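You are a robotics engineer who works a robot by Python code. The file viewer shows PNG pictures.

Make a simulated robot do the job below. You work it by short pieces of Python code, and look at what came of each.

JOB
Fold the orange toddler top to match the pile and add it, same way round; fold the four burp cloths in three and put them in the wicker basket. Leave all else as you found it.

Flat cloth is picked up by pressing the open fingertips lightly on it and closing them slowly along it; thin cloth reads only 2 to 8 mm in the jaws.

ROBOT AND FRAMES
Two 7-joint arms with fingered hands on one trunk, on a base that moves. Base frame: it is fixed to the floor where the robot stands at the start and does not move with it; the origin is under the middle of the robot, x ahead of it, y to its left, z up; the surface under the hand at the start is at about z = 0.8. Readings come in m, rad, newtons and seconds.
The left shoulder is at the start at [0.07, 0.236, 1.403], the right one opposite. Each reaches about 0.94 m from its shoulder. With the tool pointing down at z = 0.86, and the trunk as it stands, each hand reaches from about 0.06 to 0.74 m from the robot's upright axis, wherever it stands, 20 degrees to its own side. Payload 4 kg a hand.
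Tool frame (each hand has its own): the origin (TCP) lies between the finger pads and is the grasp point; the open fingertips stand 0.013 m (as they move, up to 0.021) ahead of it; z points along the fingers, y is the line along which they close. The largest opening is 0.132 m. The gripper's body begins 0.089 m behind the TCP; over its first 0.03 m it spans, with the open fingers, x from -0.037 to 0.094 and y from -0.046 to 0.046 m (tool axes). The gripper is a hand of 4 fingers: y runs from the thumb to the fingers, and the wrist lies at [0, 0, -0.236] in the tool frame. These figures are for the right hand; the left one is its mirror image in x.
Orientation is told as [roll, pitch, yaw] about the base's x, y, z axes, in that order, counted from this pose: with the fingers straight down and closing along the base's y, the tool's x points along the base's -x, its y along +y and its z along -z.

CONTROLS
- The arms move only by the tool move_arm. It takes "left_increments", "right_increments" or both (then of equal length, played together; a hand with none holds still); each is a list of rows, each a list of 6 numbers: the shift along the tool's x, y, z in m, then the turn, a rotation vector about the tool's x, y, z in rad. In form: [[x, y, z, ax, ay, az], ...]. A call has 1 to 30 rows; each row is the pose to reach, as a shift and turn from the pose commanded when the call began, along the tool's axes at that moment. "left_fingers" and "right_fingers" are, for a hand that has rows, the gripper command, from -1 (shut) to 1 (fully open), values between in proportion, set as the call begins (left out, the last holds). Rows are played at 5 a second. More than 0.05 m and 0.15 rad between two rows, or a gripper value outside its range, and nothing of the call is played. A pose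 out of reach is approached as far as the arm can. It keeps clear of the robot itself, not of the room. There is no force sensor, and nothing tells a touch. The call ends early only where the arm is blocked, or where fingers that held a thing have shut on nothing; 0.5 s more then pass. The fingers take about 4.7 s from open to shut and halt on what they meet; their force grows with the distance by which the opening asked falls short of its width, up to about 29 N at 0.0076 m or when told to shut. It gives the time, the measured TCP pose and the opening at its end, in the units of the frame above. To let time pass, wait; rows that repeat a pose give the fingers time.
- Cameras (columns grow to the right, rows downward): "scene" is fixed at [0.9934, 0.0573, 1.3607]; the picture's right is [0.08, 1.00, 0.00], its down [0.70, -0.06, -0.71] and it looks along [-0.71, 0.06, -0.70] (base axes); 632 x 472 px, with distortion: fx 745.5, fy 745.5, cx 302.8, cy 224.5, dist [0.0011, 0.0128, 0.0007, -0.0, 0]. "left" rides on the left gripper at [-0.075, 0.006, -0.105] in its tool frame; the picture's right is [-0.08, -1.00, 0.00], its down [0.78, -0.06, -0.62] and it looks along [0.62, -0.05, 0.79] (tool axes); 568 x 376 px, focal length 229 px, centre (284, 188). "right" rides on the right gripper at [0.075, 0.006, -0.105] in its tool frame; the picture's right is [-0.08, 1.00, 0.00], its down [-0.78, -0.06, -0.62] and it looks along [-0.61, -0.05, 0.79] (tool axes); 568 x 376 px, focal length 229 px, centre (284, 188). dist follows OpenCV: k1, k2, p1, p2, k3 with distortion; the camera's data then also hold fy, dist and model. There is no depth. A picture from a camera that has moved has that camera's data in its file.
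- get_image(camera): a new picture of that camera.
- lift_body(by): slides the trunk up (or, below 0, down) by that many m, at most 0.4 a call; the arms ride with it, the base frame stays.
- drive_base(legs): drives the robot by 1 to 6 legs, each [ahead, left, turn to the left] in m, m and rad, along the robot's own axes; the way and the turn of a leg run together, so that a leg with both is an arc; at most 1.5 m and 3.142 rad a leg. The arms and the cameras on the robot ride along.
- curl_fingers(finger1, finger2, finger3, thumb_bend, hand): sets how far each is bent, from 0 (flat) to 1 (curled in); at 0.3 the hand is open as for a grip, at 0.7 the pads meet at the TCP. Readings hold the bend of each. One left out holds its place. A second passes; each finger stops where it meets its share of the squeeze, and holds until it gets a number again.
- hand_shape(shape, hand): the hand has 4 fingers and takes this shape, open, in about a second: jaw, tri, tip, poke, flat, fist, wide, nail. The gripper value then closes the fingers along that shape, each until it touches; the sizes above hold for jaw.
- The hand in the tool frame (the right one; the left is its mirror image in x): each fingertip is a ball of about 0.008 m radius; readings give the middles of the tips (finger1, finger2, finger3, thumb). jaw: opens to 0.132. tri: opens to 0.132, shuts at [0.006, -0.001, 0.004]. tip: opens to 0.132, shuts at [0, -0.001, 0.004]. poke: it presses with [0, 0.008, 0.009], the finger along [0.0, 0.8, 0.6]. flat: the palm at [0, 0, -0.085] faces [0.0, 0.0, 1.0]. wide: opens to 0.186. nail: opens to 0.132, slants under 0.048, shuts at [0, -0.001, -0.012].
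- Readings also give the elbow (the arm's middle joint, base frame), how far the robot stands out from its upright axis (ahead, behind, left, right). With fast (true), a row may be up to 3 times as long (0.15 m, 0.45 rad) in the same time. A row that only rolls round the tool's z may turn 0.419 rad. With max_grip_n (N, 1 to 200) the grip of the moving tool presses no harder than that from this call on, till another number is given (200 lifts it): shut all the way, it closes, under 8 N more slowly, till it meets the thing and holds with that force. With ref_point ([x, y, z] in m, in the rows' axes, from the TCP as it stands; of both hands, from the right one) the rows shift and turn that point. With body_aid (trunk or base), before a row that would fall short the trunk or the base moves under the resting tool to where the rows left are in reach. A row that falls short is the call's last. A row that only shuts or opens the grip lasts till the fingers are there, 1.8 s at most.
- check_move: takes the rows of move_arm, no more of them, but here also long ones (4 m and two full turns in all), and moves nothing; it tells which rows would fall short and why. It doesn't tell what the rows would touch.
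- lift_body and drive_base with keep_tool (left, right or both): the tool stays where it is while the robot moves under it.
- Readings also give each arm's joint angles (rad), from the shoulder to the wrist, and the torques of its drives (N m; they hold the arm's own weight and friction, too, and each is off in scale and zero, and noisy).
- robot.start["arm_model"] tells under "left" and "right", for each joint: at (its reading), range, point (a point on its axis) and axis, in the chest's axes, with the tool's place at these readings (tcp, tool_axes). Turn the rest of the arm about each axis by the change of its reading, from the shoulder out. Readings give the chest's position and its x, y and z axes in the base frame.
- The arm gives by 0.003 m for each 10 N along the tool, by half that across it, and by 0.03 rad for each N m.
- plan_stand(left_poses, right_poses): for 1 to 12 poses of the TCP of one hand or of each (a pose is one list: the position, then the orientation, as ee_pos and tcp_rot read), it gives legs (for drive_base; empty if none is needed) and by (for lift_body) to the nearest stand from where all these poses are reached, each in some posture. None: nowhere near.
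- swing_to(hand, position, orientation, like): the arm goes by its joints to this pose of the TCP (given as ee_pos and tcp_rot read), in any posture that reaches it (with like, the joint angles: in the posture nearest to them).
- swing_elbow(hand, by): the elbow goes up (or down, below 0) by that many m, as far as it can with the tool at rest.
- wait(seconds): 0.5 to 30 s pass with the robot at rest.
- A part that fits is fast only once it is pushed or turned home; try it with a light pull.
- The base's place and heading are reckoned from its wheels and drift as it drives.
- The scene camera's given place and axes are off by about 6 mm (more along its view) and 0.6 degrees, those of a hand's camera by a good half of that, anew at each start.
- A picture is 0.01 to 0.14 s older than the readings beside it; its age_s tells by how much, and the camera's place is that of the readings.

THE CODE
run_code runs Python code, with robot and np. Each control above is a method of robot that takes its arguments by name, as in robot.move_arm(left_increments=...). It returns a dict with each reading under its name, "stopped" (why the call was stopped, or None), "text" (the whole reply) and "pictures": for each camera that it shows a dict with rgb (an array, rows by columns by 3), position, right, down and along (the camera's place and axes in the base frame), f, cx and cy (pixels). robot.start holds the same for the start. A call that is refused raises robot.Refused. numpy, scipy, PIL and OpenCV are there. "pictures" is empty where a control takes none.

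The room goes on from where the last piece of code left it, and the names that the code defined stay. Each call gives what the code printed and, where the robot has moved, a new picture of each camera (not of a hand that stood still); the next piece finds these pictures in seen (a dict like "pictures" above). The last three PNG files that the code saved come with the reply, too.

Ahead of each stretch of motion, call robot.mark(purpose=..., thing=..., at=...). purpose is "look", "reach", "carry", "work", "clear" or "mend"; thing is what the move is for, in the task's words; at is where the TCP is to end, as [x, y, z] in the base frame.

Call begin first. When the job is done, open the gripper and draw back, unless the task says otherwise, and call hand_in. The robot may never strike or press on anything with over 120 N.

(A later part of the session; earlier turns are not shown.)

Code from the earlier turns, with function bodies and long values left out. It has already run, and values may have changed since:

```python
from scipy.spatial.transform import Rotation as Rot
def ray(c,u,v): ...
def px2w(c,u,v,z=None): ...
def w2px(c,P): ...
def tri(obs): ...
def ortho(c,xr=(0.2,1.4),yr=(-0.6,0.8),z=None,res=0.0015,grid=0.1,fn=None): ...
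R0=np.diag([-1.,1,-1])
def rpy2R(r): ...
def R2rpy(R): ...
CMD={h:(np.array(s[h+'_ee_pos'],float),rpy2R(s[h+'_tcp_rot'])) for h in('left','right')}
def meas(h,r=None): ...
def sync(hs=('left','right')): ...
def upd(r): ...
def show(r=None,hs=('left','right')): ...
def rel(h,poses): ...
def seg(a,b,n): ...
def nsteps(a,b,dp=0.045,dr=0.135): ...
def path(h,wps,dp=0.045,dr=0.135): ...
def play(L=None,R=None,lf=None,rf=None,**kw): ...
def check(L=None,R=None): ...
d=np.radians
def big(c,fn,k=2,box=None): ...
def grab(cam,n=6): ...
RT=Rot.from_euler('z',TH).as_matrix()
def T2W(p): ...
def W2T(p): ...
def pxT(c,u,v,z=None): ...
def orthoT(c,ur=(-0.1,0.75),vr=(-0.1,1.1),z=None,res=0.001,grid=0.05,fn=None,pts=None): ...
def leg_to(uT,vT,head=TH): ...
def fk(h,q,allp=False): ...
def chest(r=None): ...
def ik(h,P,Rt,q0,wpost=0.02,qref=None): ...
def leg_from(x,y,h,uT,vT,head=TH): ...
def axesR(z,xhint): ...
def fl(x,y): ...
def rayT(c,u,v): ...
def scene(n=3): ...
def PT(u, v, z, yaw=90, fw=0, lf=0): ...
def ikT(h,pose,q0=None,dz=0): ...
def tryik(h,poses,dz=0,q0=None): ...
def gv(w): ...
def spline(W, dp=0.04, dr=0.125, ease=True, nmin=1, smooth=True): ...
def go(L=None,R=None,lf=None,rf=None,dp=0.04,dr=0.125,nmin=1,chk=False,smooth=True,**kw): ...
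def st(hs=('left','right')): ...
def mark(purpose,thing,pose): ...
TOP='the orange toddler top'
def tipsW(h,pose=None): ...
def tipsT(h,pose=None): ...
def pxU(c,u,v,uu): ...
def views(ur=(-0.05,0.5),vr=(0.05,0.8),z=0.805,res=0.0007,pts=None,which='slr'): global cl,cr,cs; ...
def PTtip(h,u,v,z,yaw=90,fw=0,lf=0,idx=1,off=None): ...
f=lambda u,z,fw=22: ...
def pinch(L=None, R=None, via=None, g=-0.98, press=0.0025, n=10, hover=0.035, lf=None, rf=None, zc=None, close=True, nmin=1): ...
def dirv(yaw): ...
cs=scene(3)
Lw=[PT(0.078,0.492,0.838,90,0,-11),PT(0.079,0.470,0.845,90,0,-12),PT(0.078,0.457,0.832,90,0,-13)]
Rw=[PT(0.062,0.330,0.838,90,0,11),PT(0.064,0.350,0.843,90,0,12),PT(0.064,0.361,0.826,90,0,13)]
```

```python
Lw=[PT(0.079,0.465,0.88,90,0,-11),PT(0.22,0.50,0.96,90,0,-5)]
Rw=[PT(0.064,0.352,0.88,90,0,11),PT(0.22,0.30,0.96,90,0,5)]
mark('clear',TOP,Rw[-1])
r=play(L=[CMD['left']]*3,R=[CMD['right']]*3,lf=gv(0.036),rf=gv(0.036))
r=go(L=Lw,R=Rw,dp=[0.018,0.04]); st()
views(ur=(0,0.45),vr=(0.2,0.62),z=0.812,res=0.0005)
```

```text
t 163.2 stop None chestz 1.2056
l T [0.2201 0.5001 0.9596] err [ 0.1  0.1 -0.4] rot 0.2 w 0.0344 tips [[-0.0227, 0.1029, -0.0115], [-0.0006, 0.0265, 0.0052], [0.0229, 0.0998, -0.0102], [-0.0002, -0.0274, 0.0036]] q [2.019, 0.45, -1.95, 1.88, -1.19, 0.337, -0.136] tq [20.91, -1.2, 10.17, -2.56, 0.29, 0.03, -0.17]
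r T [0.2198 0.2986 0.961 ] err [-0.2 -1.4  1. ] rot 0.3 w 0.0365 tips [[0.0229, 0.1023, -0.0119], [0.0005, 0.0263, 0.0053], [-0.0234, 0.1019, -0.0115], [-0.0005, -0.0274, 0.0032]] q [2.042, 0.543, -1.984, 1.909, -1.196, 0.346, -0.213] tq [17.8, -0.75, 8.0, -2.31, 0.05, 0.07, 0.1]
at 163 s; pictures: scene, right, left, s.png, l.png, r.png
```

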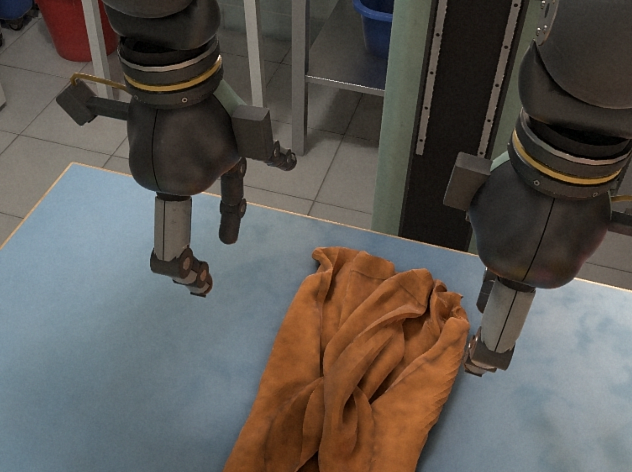

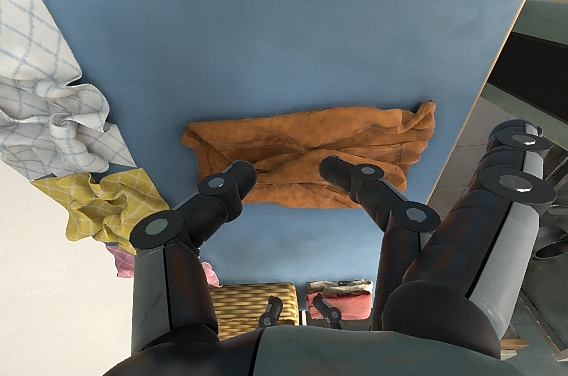

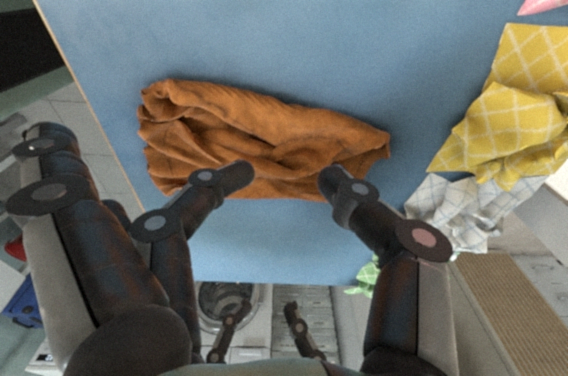

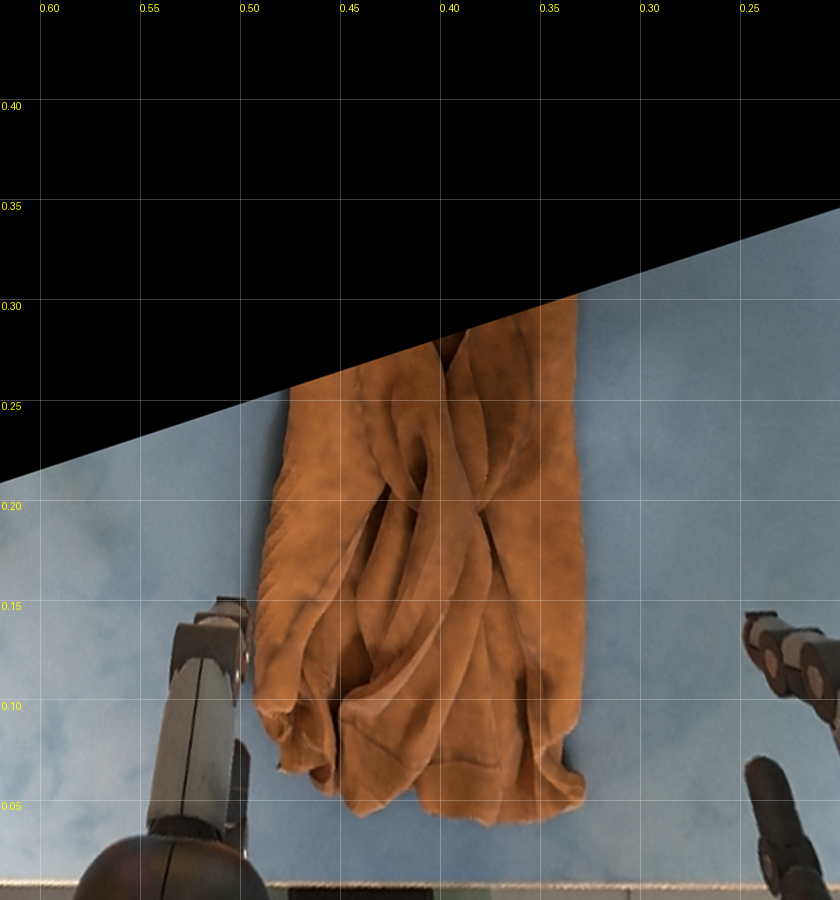

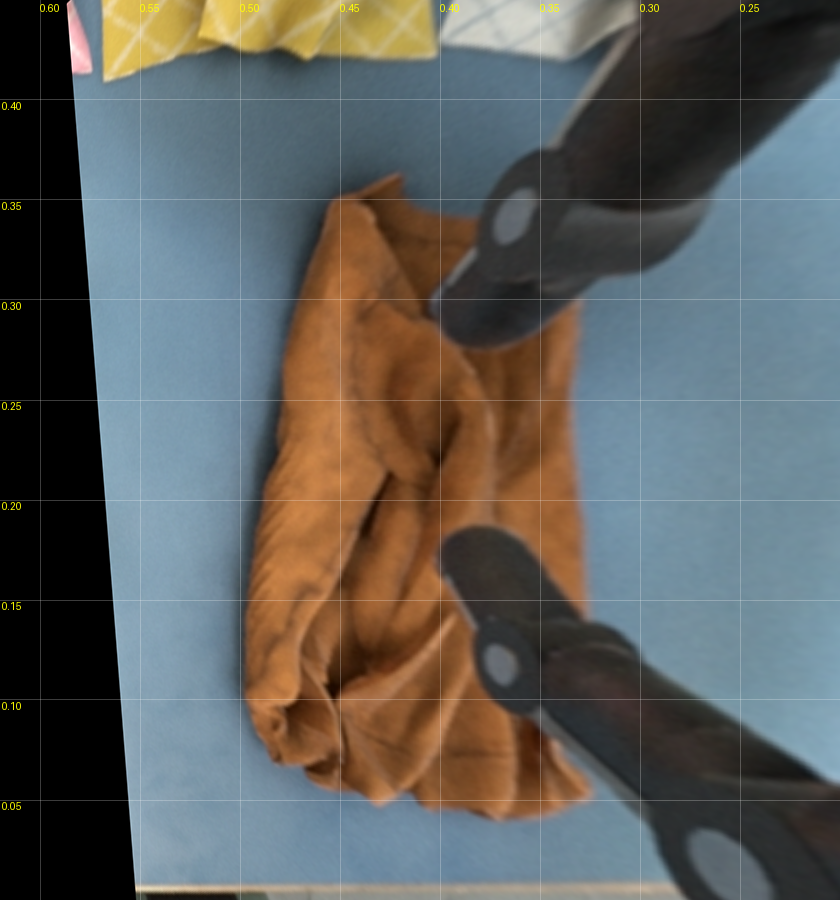

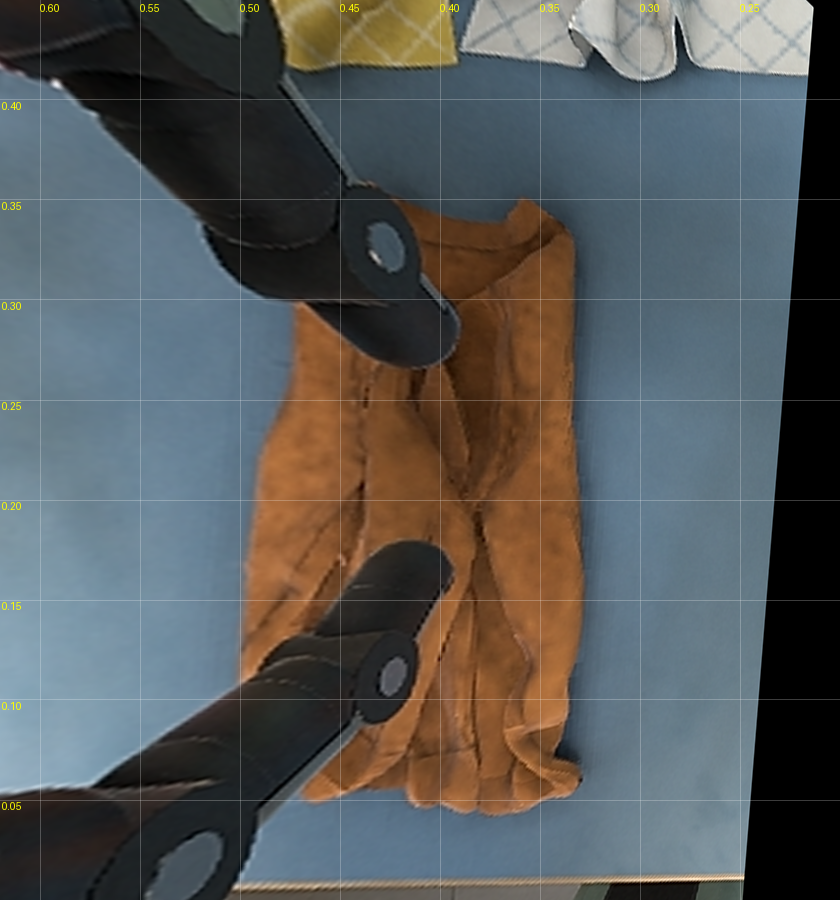

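```python
mark('reach',TOP+": its shoulders",PT(0.323,0.345,0.8125))
r=go(L=[PT(0.31,0.455,0.89,90,3,-11),PT(0.337,0.449,0.85,90,0,-12)],R=[PT(0.30,0.338,0.89,90,3,11),PT(0.323,0.345,0.85,90,0,12)],lf=gv(0.028),rf=gv(0.028)); st()
pts=list(tipsT('left'))+list(tipsT('right'))
cl=grab('left',4); cr=grab('right',2)
orthoT(cl,(0.2,0.42),(0.28,0.54),0.812,0.0004,fn='a.png',pts=pts,grid=0.025)
orthoT(cr,(0.2,0.42),(0.28,0.54),0.812,0.0004,fn='b.png',pts=pts,grid=0.025)
```

```text
t 164.9 stop None chestz 1.2059
l T [0.3379 0.4487 0.8501] err [ 0.9 -0.3  0.1] rot 0.2 w 0.029 tips [[-0.0222, 0.0978, -0.0075], [0.0001, 0.0217, 0.0051], [0.0237, 0.1002, -0.0098], [-0.0002, -0.0221, 0.0027]] q [1.749, 0.222, -2.066, 1.292, -0.97, 0.377, -0.414] tq [24.85, -0.94, 9.03, -2.4, 0.29, 0.22, -0.2]
r T [0.3224 0.3438 0.8505] err [-0.6 -1.2  0.5] rot 0.2 w 0.027 tips [[0.0231, 0.0997, -0.0087], [0.0003, 0.0219, 0.0061], [-0.023, 0.1016, -0.0113], [-0.0001, -0.0232, 0.0042]] q [1.773, 0.349, -2.073, 1.428, -0.969, 0.333, -0.435] tq [21.99, 1.03, 8.39, -1.7, 0.43, -0.01, 0.11]
at 165 s; pictures: scene, right, left, a.png, b.png
```

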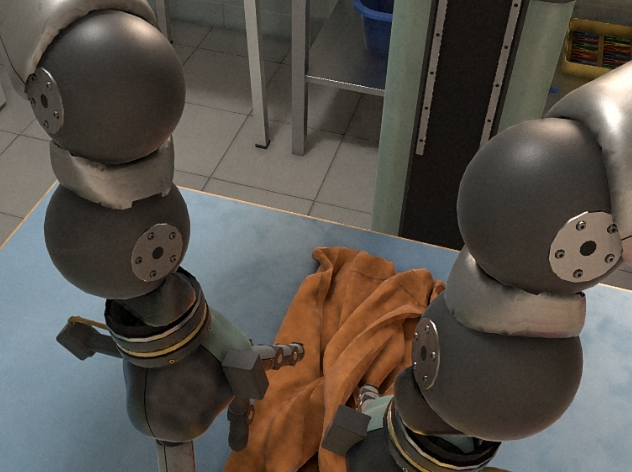

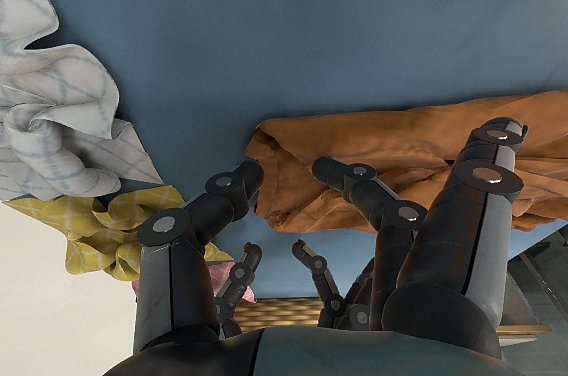

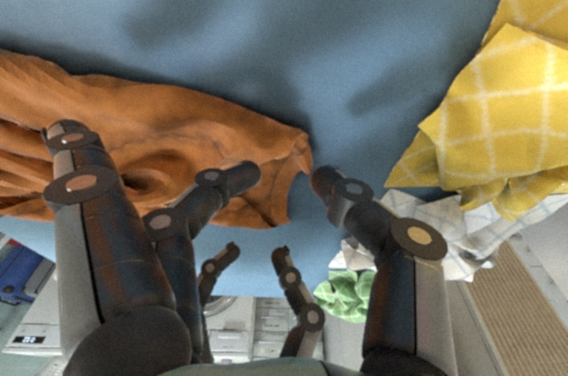

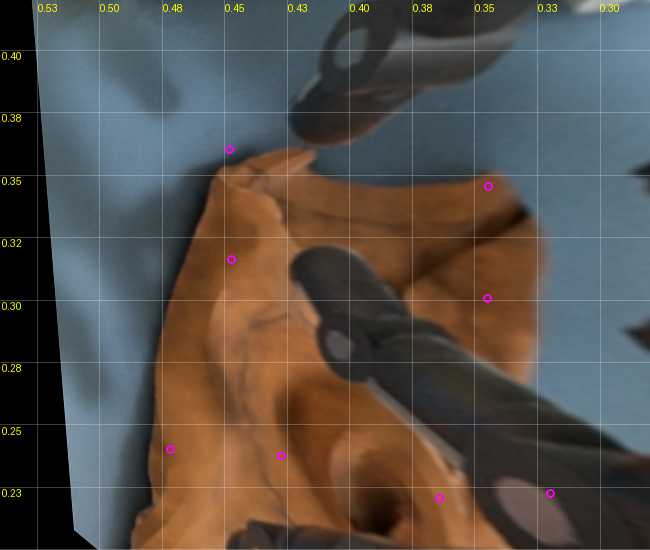

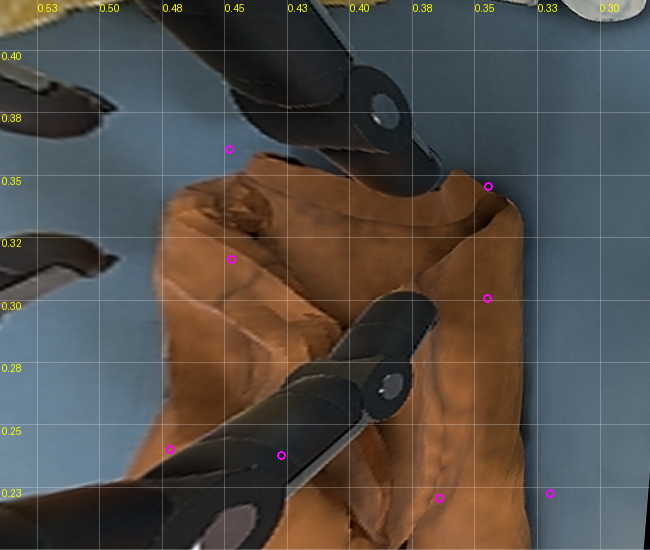

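```python
pl=PT(0.339,0.453,0.8128,90,0,-12); pr=PT(0.329,0.343,0.8128,90,0,12)
r=go(L=[pl],R=[pr],dp=0.015)
r=play(L=[pl]*6,R=[pr]*6,lf=-1,rf=-1); st()
Lw=[PT(0.328,0.456,0.85,90,0,-12),PT(0.285,0.46,0.90,90,0,-12),PT(0.225,0.463,0.925,90,3,-11)]
Rw=[PT(0.318,0.343,0.85,90,0,12),PT(0.277,0.343,0.90,90,0,12),PT(0.222,0.345,0.925,90,3,11)]
mark('work',TOP+": fold it in half",PT(0.09,0.35,0.84))
r=go(L=Lw,R=Rw,dp=0.02); st()
```

```text
t 169.8 stop None chestz 1.2057
l T [0.3396 0.4519 0.8147] err [ 0.6 -1.1  1.9] rot 0.2 w 0.0034 tips [[-0.0228, 0.0813, 0.0034], [-0.0002, 0.013, 0.0042], [0.0232, 0.0778, 0.0039], [-0.0005, -0.0041, 0.0029]] q [1.684, 0.208, -2.087, 1.243, -0.93, 0.354, -0.442] tq [23.17, -1.35, 6.82, -2.66, -0.01, -0.07, -0.22]
r T [0.329  0.3429 0.8148] err [ 0.  -0.1  2. ] rot 0.2 w 0.0024 tips [[0.0236, 0.0844, 0.003], [0.0, 0.0119, 0.0038], [-0.0239, 0.0866, 0.0013], [-0.0011, -0.0053, 0.0032]] q [1.703, 0.321, -2.096, 1.351, -0.927, 0.323, -0.475] tq [20.04, 0.43, 6.59, -1.68, 0.08, -0.15, 0.07]
t 172.2 stop None chestz 1.205
l T [0.225  0.4634 0.9251] err [-0.   0.4  0.1] rot 0.4 w 0.0032 tips [[-0.0237, 0.0782, 0.003], [-0.0002, 0.013, 0.0042], [0.0232, 0.0778, 0.0039], [-0.0005, -0.0041, 0.0029]] q [1.922, 0.452, -1.939, 1.897, -1.065, 0.197, -0.105] tq [20.98, -1.58, 10.54, -2.13, 0.28, 0.1, -0.21]
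r T [0.2213 0.3437 0.9254] err [-0.7 -1.3  0.4] rot 0.2 w 0.0022 tips [[0.0236, 0.0844, 0.003], [0.0, 0.0119, 0.0038], [-0.0228, 0.0866, 0.0006], [-0.0011, -0.0053, 0.0032]] q [1.934, 0.534, -1.955, 1.939, -1.073, 0.199, -0.157] tq [17.96, -0.28, 8.88, -1.85, 0.3, 0.05, 0.04]
at 172 s; pictures: scene, right, left
```

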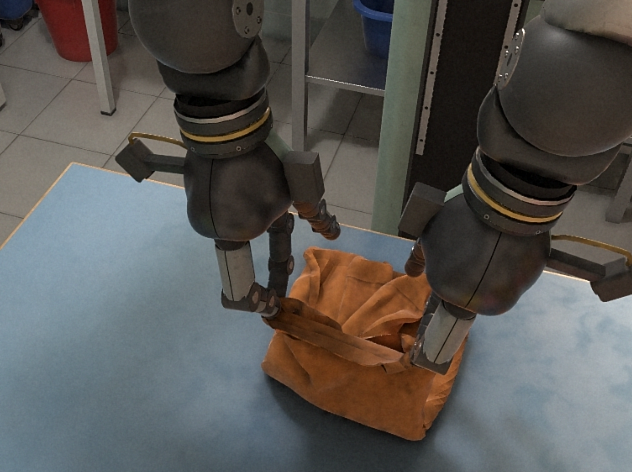

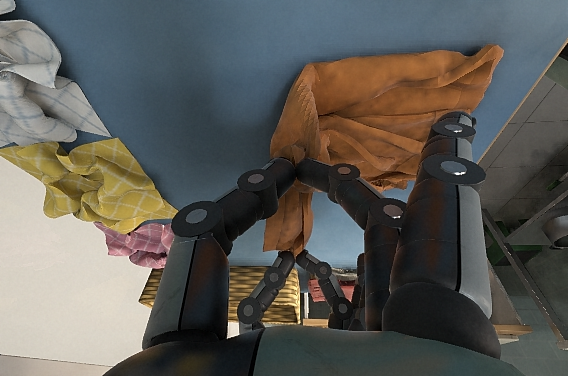

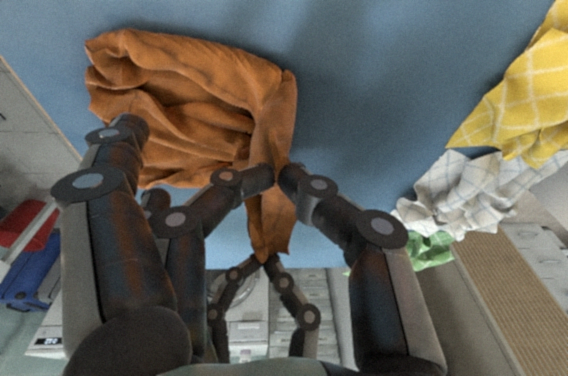

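```python
Lw=[PT(0.16,0.466,0.915,90,7,-10),PT(0.11,0.468,0.878,90,10,-10),PT(0.083,0.469,0.842,90,12,-10)]
Rw=[PT(0.157,0.347,0.915,90,7,10),PT(0.107,0.348,0.878,90,10,10),PT(0.08,0.349,0.842,90,12,10)]
r=go(L=Lw,R=Rw,dp=0.018); st()
```

```text
t 175.1 stop None chestz 1.2061
l T [0.0836 0.4688 0.8413] err [ 0.6 -0.2 -0.7] rot 0.2 w 0.0031 tips [[-0.0237, 0.0782, 0.003], [-0.0002, 0.013, 0.0042], [0.0232, 0.0778, 0.0039], [-0.0005, -0.0041, 0.0029]] q [1.792, 0.382, -2.047, 2.386, -1.052, -0.394, 0.337] tq [16.81, -0.98, 8.0, 1.35, 0.12, 0.05, -0.24]
r T [0.0797 0.348  0.8423] err [-0.3 -1.   0.3] rot 0.4 w 0.0022 tips [[0.0225, 0.0846, 0.0011], [0.0, 0.0119, 0.0038], [-0.0228, 0.0866, 0.0006], [-0.0011, -0.0053, 0.0032]] q [1.792, 0.469, -2.061, 2.426, -1.045, -0.403, 0.267] tq [14.85, 0.15, 6.66, 1.46, 0.12, -0.07, 0.06]
at 175 s; pictures: scene, right, left
```

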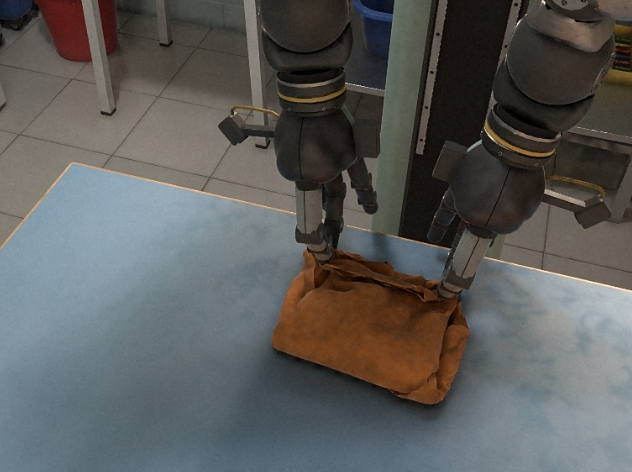

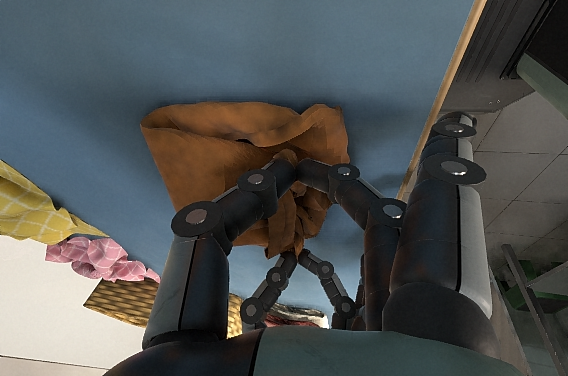

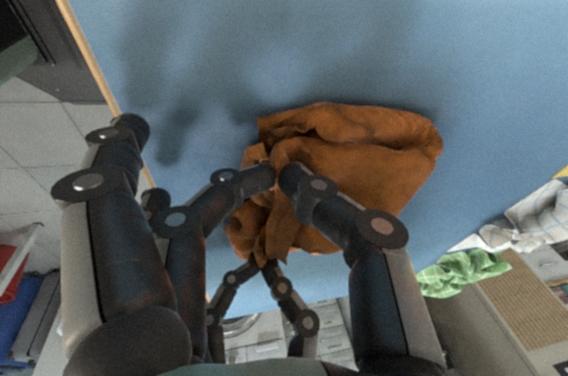

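```python
views(ur=(0,0.28),vr=(0.26,0.56),z=0.818,res=0.0004)
big(cs,'s.png',k=5,box=(255,235,485,415))
```

```text
at 179 s; pictures: l.png, r.png, s.png
```

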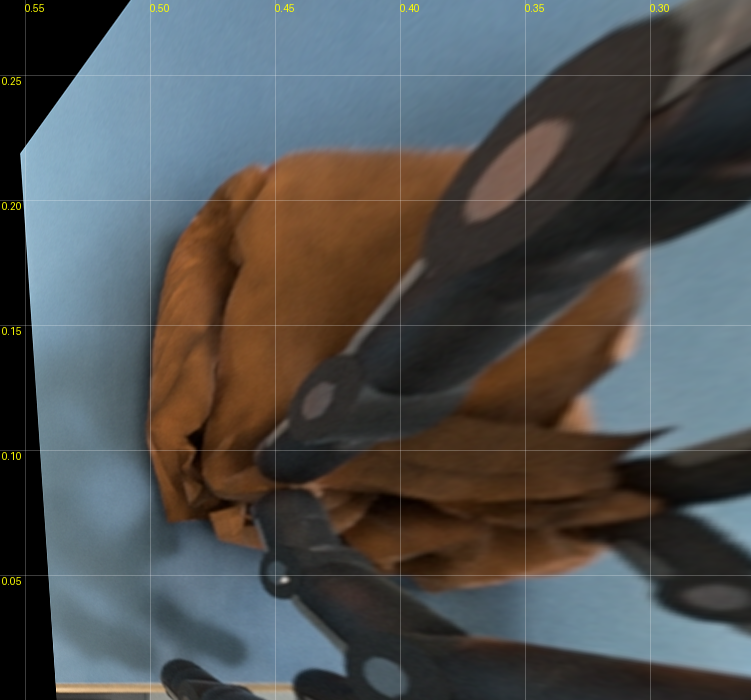

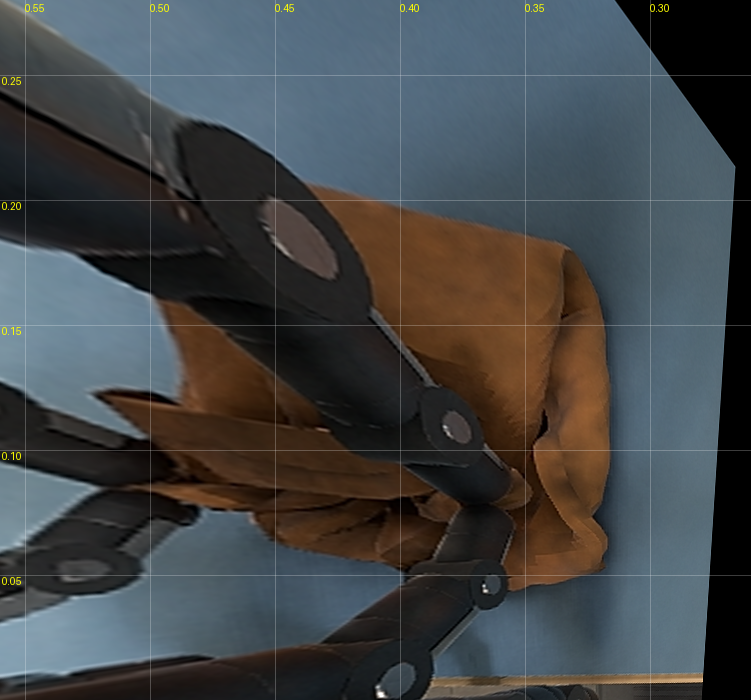

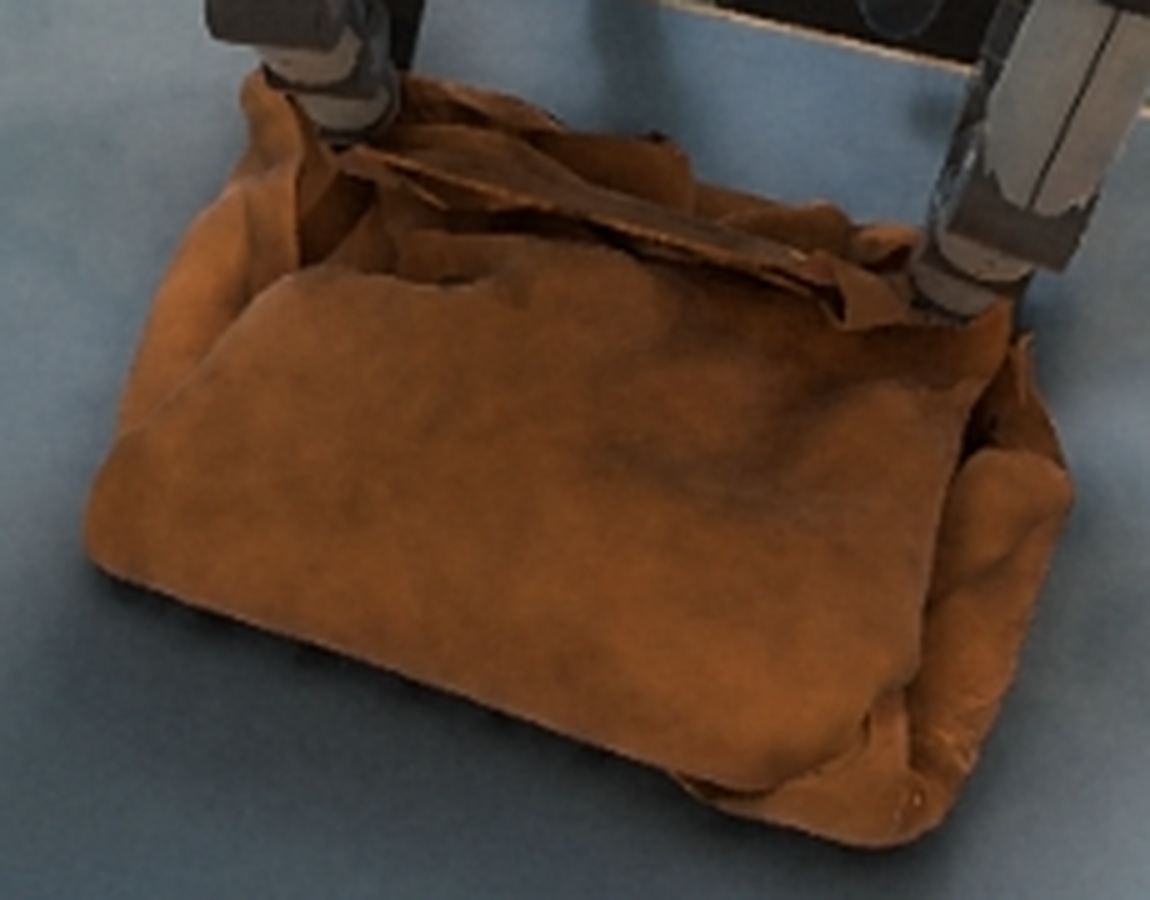

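```python
Lw=[PT(0.066,0.469,0.841,90,8,-10),PT(0.035,0.469,0.842,90,4,-10),PT(0.04,0.48,0.89,90,0,-8),PT(0.13,0.62,0.97,90,0,0)]
Rw=[PT(0.063,0.349,0.841,90,8,10),PT(0.03,0.349,0.842,90,4,10),PT(0.035,0.338,0.89,90,0,8),PT(0.16,0.26,0.97,70,0,0)]
go(L=Lw,R=Rw,chk=True)
mark('clear',TOP,Rw[-1])
r=play(L=[CMD['left']]*2,R=[CMD['right']]*2,lf=gv(0.03),rf=gv(0.03))
r=go(L=Lw,R=Rw,dp=[0.008,0.012,0.02,0.04]); st()
views(ur=(-0.02,0.28),vr=(0.26,0.56),z=0.822,res=0.0004)
```

```text
9 rows every row is in reach
t 184.6 stop None chestz 1.2048
l T [0.1298 0.6194 0.9696] err [-0.2 -0.6 -0.4] rot 0.3 w 0.0295 tips [[-0.0228, 0.1021, -0.0115], [0.0003, 0.0232, 0.0063], [0.0226, 0.1027, -0.0119], [-0.0001, -0.0246, 0.0045]] q [2.222, 0.764, -2.077, 2.288, -1.243, 0.321, -0.106] tq [15.2, -4.8, 7.93, -2.46, -0.11, 0.04, -0.2]
r T [0.1594 0.2592 0.9705] err [-0.6 -0.8  0.5] rot 0.3 w 0.0308 tips [[0.0233, 0.1028, -0.0121], [0.0001, 0.0228, 0.0047], [-0.0226, 0.1033, -0.0117], [-0.0004, -0.0244, 0.0042]] q [2.15, 0.627, -2.018, 2.15, -1.243, 0.335, 0.244] tq [15.42, -1.96, 7.45, -2.2, 0.1, -0.01, 0.1]
at 185 s; pictures: scene, right, left, s.png, l.png, r.png
```

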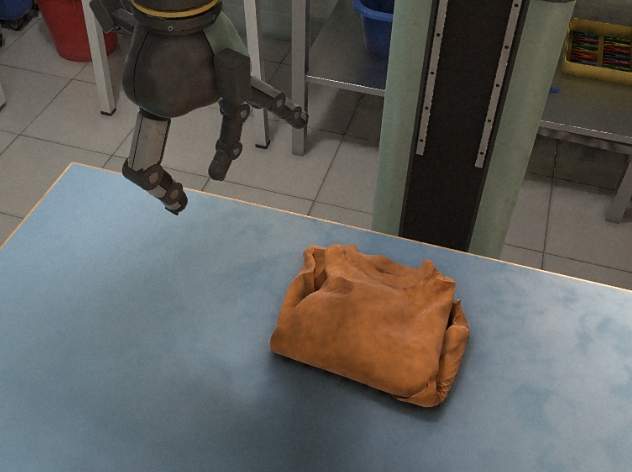

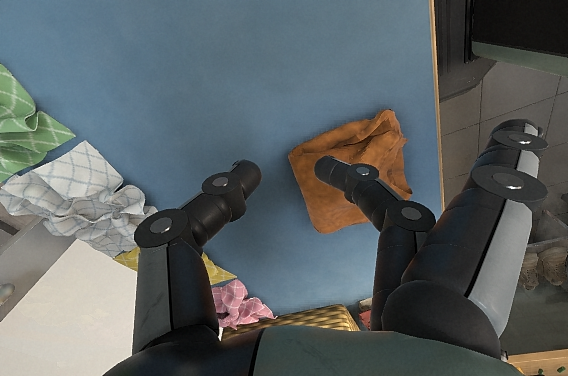

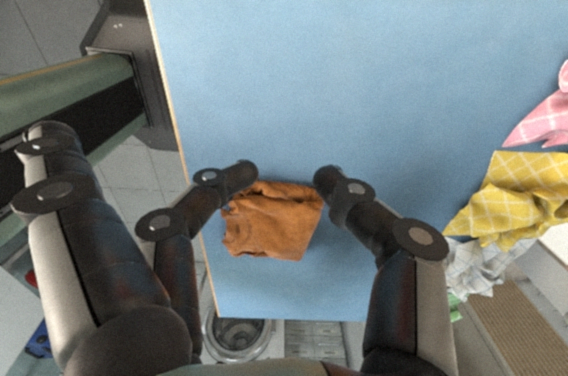

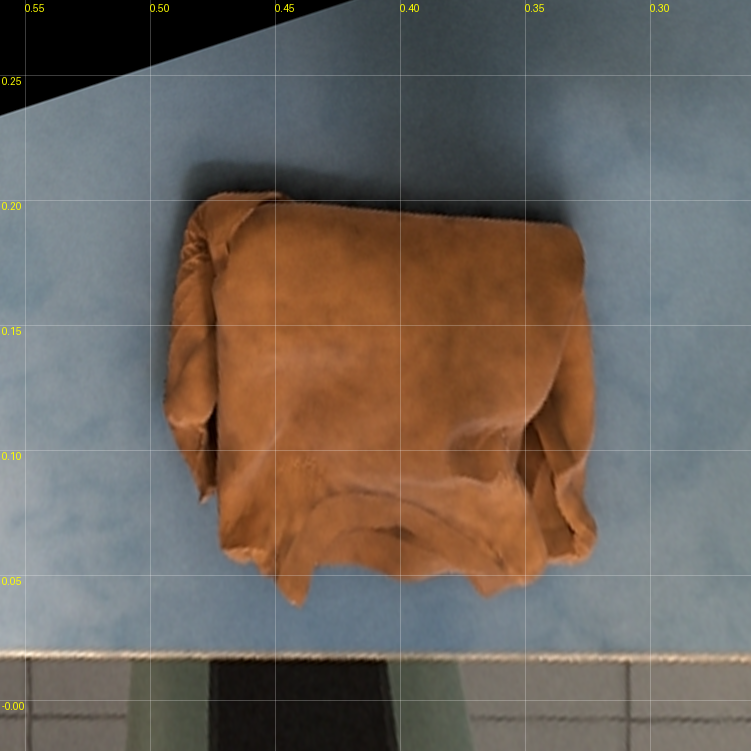

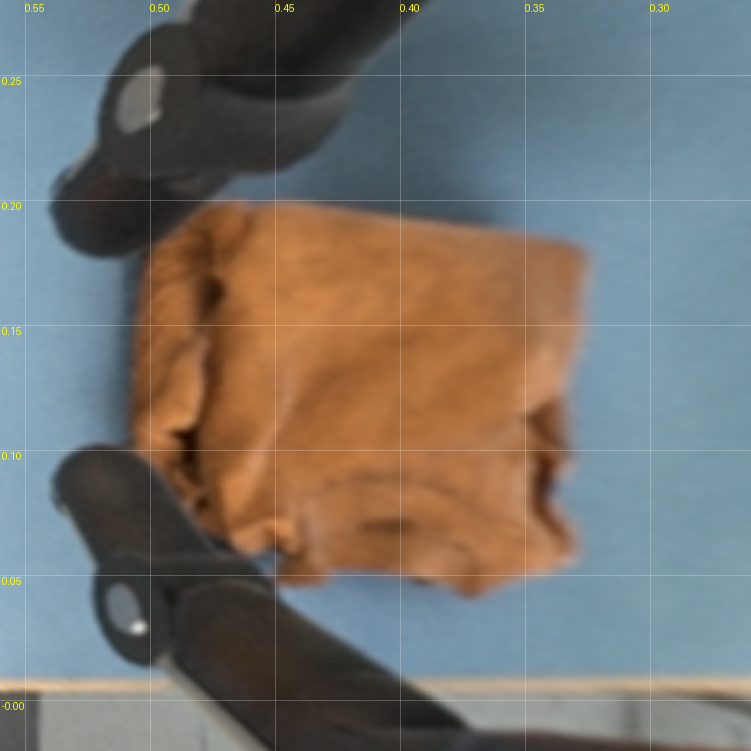

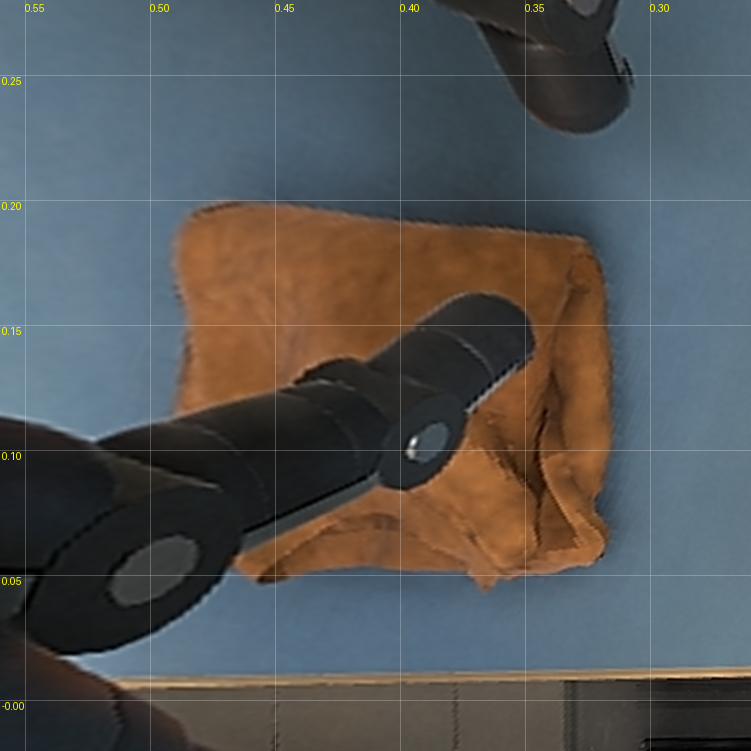

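```python
def PD(u,v,z,ang,tilt):
    # fingers->thumb along the table direction ang (deg), tool leaned by tilt so that the three fingers lie lowest
    R=RT@Rot.from_euler('z',d(ang)).as_matrix()@Rot.from_rotvec([0,-d(tilt),0]).as_matrix()@Rot.from_euler('z',d(90)).as_matrix()@R0
    return (T2W([u,v,z]),R)
seq=[PD(0.15,0.6,0.97,0,0),PD(0.2,0.55,0.96,60,10),PD(0.23,0.48,0.93,120,25),PD(0.22,0.41,0.86,175,40),PD(0.17,0.405,0.83,175,40),PD(0.17,0.42,0.99,175,35),PD(0.15,0.52,1.02,130,35),PD(0.12,0.63,1.03,90,35),PD(0.10,0.75,1.03,45,40),PD(0.10,0.85,1.02,6,45),PD(0.075,0.855,0.93,6,50),PD(0.075,0.855,0.87,6,50),PD(0.0,0.845,0.87,6,50)]
tryik('left',seq)
print(check(L=seq[:5])['text'])
P,e=tri([(cs,437,405),(cl,321,200)]); print(W2T(P),e)
P,e=tri([(cs,272,345),(cr,288,155)]); print(W2T(P),e)
```

```text
l [0.15 0.6  0.97] [ 2.19  0.68 -2.07  2.19 -1.23  0.33 -0.12] e 0.0 0.0 elb [0.03 0.85 1.36]
l [0.2  0.55 0.96] [ 2.08  0.4  -2.    1.99 -1.34  0.25  0.99] e 0.0 0.0 elb [0.09 0.76 1.36]
l [0.23 0.48 0.93] [ 1.98 -0.18 -2.27  1.25 -1.47  0.73  1.68] e 0.0 0.0 elb [0.11 0.57 1.32]
l [0.22 0.41 0.86] [ 1.76 -0.29 -2.57  0.89 -1.11  1.35  2.58] e 0.009 0.09 elb [0.12 0.54 1.24]
l [0.17 0.41 0.83] [ 1.69 -0.32 -2.55  0.92 -1.13  1.32  2.6 ] e 0.0 0.0 elb [0.11 0.53 1.22]
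l [0.17 0.42 0.99] [ 2.08 -0.17 -2.35  1.24 -1.28  1.32  2.59] e 0.0 0.0 elb [0.1  0.57 1.35]
l [0.15 0.52 1.02] [ 2.38 -0.25 -2.5   1.62 -1.15  1.18  1.99] e 0.0 0.0 elb [0.04 0.55 1.43]
l [0.12 0.63 1.03] [ 2.64 -0.06 -2.44  2.2  -1.02  0.68  1.67] e 0.0 0.0 elb [-0.02  0.61  1.5 ]
l [0.1  0.75 1.03] [ 2.53  0.58 -2.31  2.51 -1.47  0.11  0.89] e 0.031 0.18 elb [-0.02  0.82  1.44]
l [0.1  0.85 1.02] [ 2.82  1.49 -2.57  2.51 -1.47 -0.35 -0.46] e 0.073 0.2 elb [-0.17  1.    1.24]
l [0.07 0.86 0.93] [ 2.19  2.57 -2.04  2.51 -1.01 -0.34 -1.7 ] e 0.018 0.08 elb [-0.43  0.87  1.03]
l [0.07 0.86 0.87] [ 2.01  2.57 -2.33  2.51 -0.55 -0.52 -1.97] e 0.0 0.0 elb [-0.45  0.86  1.07]
l [0.   0.85 0.87] [ 1.52  2.57 -2.39  2.51 -0.05 -0.21 -2.15] e 0.013 0.06 elb [-0.49  0.86  1.2 ]
left hand would fall short: row 4, 5 (row 4: joint 2, 3, 5 at its end (1 is at the shoulder); short by 0.067 m and 0.698 rad; another posture of the arm reaches the last pose; with body_aid the robot looks for a place from which the rows are in reach)
left fingertips at the last pose, as now bent (base frame): [[0.677, 0.087, 0.774], [0.624, 0.14, 0.81], [0.698, 0.127, 0.774], [0.592, 0.157, 0.843]]
[0.19623491 0.4796291  0.82117035] [array([-1.1, -2. ]), array([ 0.9, -0.9])]
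[0.18350693 0.32901378 0.81990809] [array([-1.5,  0.8]), array([1. , 0.6])]
at 185 s; pictures: scene
```

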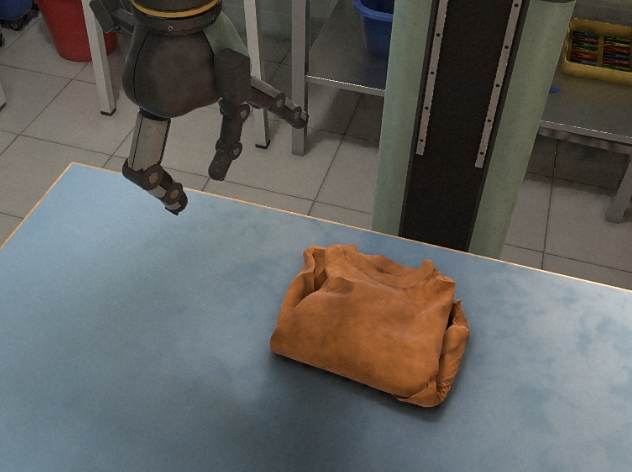

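```python
for tl_ in (25,32):
    seq=[PD(0.15,0.6,0.97,0,0),PD(0.17,0.55,0.96,60,0),PD(0.19,0.48,0.94,120,0),PD(0.21,0.42,0.90,165,tl_*0.6),PD(0.205,0.405,0.835,175,tl_),PD(0.165,0.408,0.825,175,tl_),PD(0.15,0.42,0.99,175,10),PD(0.15,0.55,1.02,110,5),PD(0.14,0.70,1.02,45,10)]
    print(tl_); tryik('left',seq)
    rows=path('left',seq[:6],dp=0.08,dr=0.25); print(len(rows),check(L=rows)['text'][:300])
q=ikT('left',seq[-1])[0]
for du in (0.08,0.14):
    print('back',du); tryik('left',[PD(0.14+du,0.70,1.02,45,10),PD(0.15+du,0.86,1.02,6,25),PD(0.10+du,0.855,0.95,6,35),PD(0.07+du,0.855,0.87,6,40),PD(0.01+du,0.848,0.87,6,40)],q0=[2.2,0.8,-2.07,2.19,-1.23,0.33,0.5])
```

```text
25
l [0.15 0.6  0.97] [ 2.19  0.68 -2.07  2.19 -1.23  0.33 -0.12] e 0.0 0.0 elb [0.03 0.85 1.36]
l [0.17 0.55 0.96] [ 2.07  0.55 -1.97  2.08 -1.26  0.31  0.97] e 0.0 0.0 elb [0.07 0.81 1.34]
l [0.19 0.48 0.94] [ 1.93  0.36 -1.87  1.9  -1.31  0.27  2.05] e 0.0 0.0 elb [0.11 0.75 1.31]
l [0.21 0.42 0.9 ] [ 1.77  0.04 -1.89  1.33 -1.46  0.49  2.55] e 0.0 0.0 elb [0.13 0.64 1.26]
l [0.21 0.41 0.84] [ 1.62 -0.12 -2.03  0.98 -1.47  0.67  2.51] e 0.0 0.0 elb [0.13 0.58 1.21]
l [0.17 0.41 0.82] [ 1.6  -0.01 -1.94  1.24 -1.42  0.54  2.69] e 0.0 0.0 elb [0.14 0.62 1.2 ]
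l [0.15 0.42 0.99] [ 1.92  0.19 -1.72  1.73 -1.47  0.51  3.  ] e 0.001 0.01 elb [0.12 0.69 1.32]
l [0.15 0.55 1.02] [ 2.11  0.51 -1.81  2.07 -1.47  0.46  1.86] e 0.0 0.0 elb [0.07 0.8  1.36]
l [0.14 0.7  1.02] [ 2.36  0.91 -2.06  2.32 -1.47  0.29  0.52] e 0.0 0.0 elb [-0.03  0.91  1.36]
17 every row is in reach
left fingertips at the last pose, as now bent (base frame): [[0.684, 0.086, 0.793], [0.625, 0.143, 0.81], [0.705, 0.127, 0.793], [0.587, 0.163, 0.832]]
32
l [0.15 0.6  0.97] [ 2.19  0.68 -2.07  2.19 -1.23  0.33 -0.12] e 0.0 0.0 elb [0.03 0.85 1.36]
l [0.17 0.55 0.96] [ 2.07  0.55 -1.97  2.08 -1.26  0.31  0.97] e 0.0 0.0 elb [0.07 0.81 1.34]
l [0.19 0.48 0.94] [ 1.93  0.36 -1.87  1.9  -1.31  0.27  2.05] e 0.0 0.0 elb [0.11 0.75 1.31]
l [0.21 0.42 0.9 ] [ 1.79 -0.03 -1.98  1.22 -1.47  0.62  2.48] e 0.0 0.0 elb [0.13 0.61 1.27]
l [0.21 0.41 0.84] [ 1.68 -0.3  -2.44  0.84 -1.3   1.14  2.47] e 0.0 0.0 elb [0.12 0.53 1.22]
l [0.17 0.41 0.82] [ 1.69 -0.14 -2.22  1.12 -1.27  0.9   2.66] e 0.0 0.0 elb [0.13 0.58 1.23]
l [0.15 0.42 0.99] [ 1.92  0.19 -1.72  1.73 -1.47  0.51  3.  ] e 0.001 0.01 elb [0.12 0.69 1.32]
l [0.15 0.55 1.02] [ 2.11  0.51 -1.81  2.07 -1.47  0.46  1.86] e 0.0 0.0 elb [0.07 0.8  1.36]
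l [0.14 0.7  1.02] [ 2.36  0.91 -2.06  2.32 -1.47  0.29  0.52] e 0.0 0.0 elb [-0.03  0.91  1.36]
18 every row is in reach
left fingertips at the last pose, as now bent (base frame): [[0.68, 0.088, 0.782], [0.623, 0.144, 0.807], [0.701, 0.129, 0.782], [0.587, 0.163, 0.835]]
back 0.08
l [0.22 0.7  1.02] [ 2.31  0.77 -2.15  2.02 -1.39  0.28  0.35] e 0.0 0.0 elb [-0.    0.88  1.37]
l [0.23 0.86 1.02] [ 2.43  1.39 -2.19  2.06 -1.39 -0.06 -0.83] e 0.0 0.0 elb [-0.14  0.99  1.26]
l [0.18 0.86 0.95] [ 2.36  1.76 -2.23  2.34 -1.27 -0.41 -0.93] e 0.0 0.0 elb [-0.22  1.    1.16]
l [0.15 0.86 0.87] [ 2.28  2.07 -2.42  2.37 -0.93 -0.63 -1.38] e 0.0 0.0 elb [-0.31  0.97  1.09]
l [0.09 0.85 0.87] [ 2.14  2.3  -2.27  2.51 -0.96 -0.62 -1.49] e 0.0 0.0 elb [-0.38  0.93  1.07]
back 0.14
l [0.28 0.7  1.02] [ 2.26  0.66 -2.2   1.78 -1.34  0.31  0.22] e 0.0 0.0 elb [0.03 0.85 1.38]
l [0.29 0.86 1.02] [ 2.44  1.19 -2.35  1.87 -1.2   0.01 -0.85] e 0.0 0.0 elb [-0.1   0.97  1.31]
l [0.24 0.86 0.95] [ 2.41  1.54 -2.4   2.18 -1.09 -0.37 -0.92] e 0.0 0.0 elb [-0.17  1.    1.21]
l [0.21 0.86 0.87] [ 2.29  1.75 -2.55  2.23 -0.75 -0.6  -1.23] e 0.0 0.0 elb [-0.23  1.    1.16]
l [0.15 0.85 0.87] [ 2.17  2.   -2.38  2.39 -0.85 -0.64 -1.34] e 0.0 0.0 elb [-0.3   0.98  1.12]
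at 185 s; pictures: scene
```

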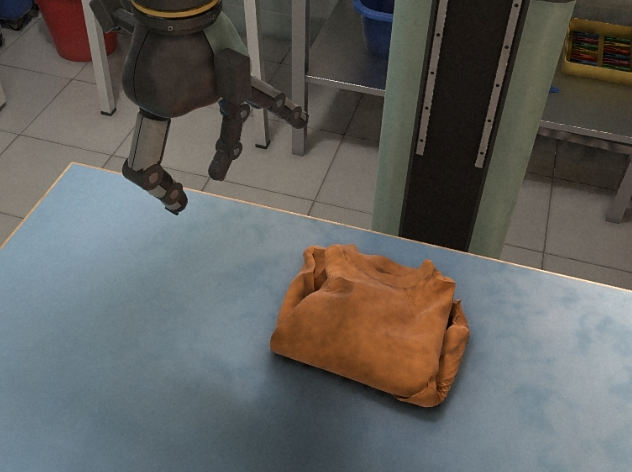

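```python
def PDtip(u,v,z,ang,tilt,w):
    p,R=PD(u,v,z,ang,tilt); return (p-R@np.array([0,w/2+0.008,0.005]),R)
A0=175
tgt=PDtip(0.211,0.404,0.8105,A0,30,0.055)
mark('reach',"the folded orange top",tgt)
upd(robot.hand_shape(shape='jaw',hand='left'))
Lw=[PD(0.17,0.55,0.96,60,0),PD(0.19,0.48,0.94,120,3),PD(0.205,0.42,0.90,165,20),PDtip(0.216,0.404,0.84,A0,30,0.055),tgt]
Rw=[PT(0.16,0.22,0.96,78),PT(0.165,0.18,0.94,85),PT(0.17,0.16,0.91,90),PT(0.17,0.16,0.895,90),PT(0.17,0.16,0.89,90)]
go(L=Lw,R=Rw,chk=True)
r=go(L=Lw,R=Rw,lf=gv(0.055),dp=[0.04,0.04,0.04,0.03,0.014],dr=0.14); st()
print(tipsT('left'))
```

```text
28 rows every row is in reach
t 191.6 stop None chestz 1.2057
l T [0.1837 0.4054 0.8328] err [ 0.8 -1.1  0.2] rot 0.3 w 0.0545 tips [[-0.022, 0.0351, 0.005], [-0.0002, 0.0356, 0.0047], [0.0234, 0.0345, 0.005], [-0.0003, -0.0374, 0.0041]] q [1.689, -0.14, -2.183, 1.086, -1.316, 0.855, 2.62] tq [24.61, -0.31, 6.97, -2.74, -0.42, 0.42, -0.26]
r T [0.1694 0.1588 0.8893] err [-0.6 -1.2 -0.7] rot 0.4 w 0.0308 tips [[0.0233, 0.1028, -0.0121], [0.0001, 0.0228, 0.0047], [-0.0226, 0.1033, -0.0117], [-0.0004, -0.0244, 0.0042]] q [2.066, 0.846, -2.224, 2.114, -1.176, 0.141, -0.387] tq [15.09, -3.3, 7.76, -0.95, -0.01, 0.01, 0.08]
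[[0.2096887  0.38103629 0.81107641]
 [0.21216395 0.40270315 0.81108948]
 [0.21311483 0.42630983 0.81137349]
 [0.14926796 0.40808946 0.84775624]]
at 192 s; pictures: scene, right, left
```

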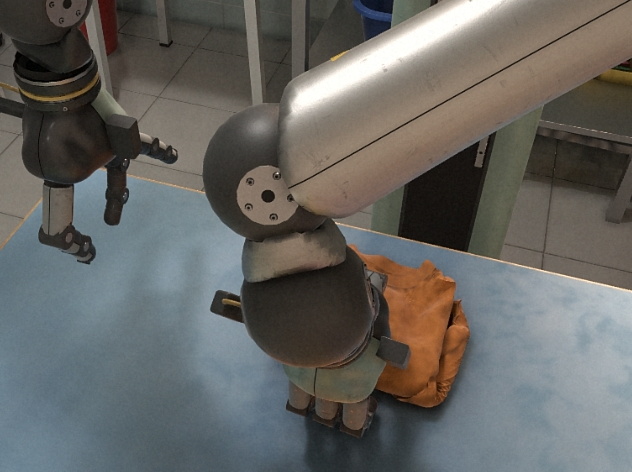

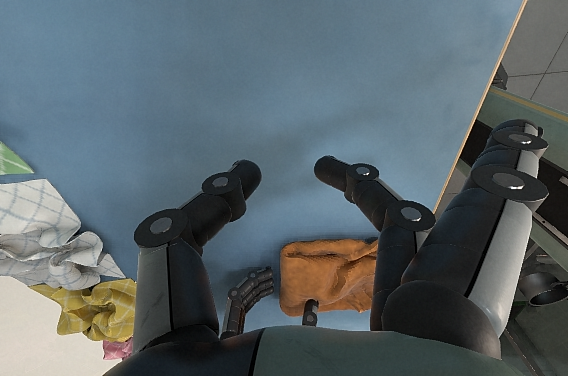

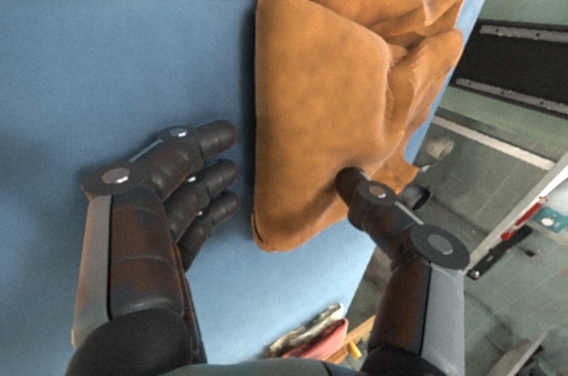

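```python
dv=np.array([np.cos(d(A0)),np.sin(d(A0))])
def stroke(w0,w1,s0,s1,n,z=0.8092,tilt=30):
    out=[]
    for i in range(n):
        t=(i+1)/n; w=w0+(w1-w0)*t; p=np.array([0.211,0.404])+dv*(s0+(s1-s0)*t)
        out.append(PDtip(p[0],p[1],z,A0,tilt,w))
    return out
Lr=stroke(0.055,0.026,0,0.034,6)
mark('reach',"the folded orange top",Lr[-1])
r=play(L=Lr,lf=gv(0.026),max_grip_n=12); st(['left']); print(tipsT('left'))
cr=grab('right',3); big(cr,'a.png',k=6,box=(210,225,390,335))
```

```text
t 193.4 stop None chestz 1.2057
l T [0.1628 0.4072 0.8251] err [ 1.3 -1.2  1.1] rot 0.3 w 0.021 tips [[-0.0226, 0.0166, 0.0044], [-0.0002, 0.0178, 0.0045], [0.0226, 0.0162, 0.0036], [0.0005, -0.0165, 0.0015]] q [1.67, -0.079, -2.114, 1.201, -1.304, 0.761, 2.698] tq [22.32, -1.36, 7.26, -2.12, -0.49, 0.59, -0.21]
[[0.17301782 0.38358032 0.81305785]
 [0.17595378 0.40580927 0.8123768 ]
 [0.1769943  0.42860509 0.81395095]
 [0.14780694 0.4089673  0.83196665]]
at 194 s; pictures: scene, left, a.png
```

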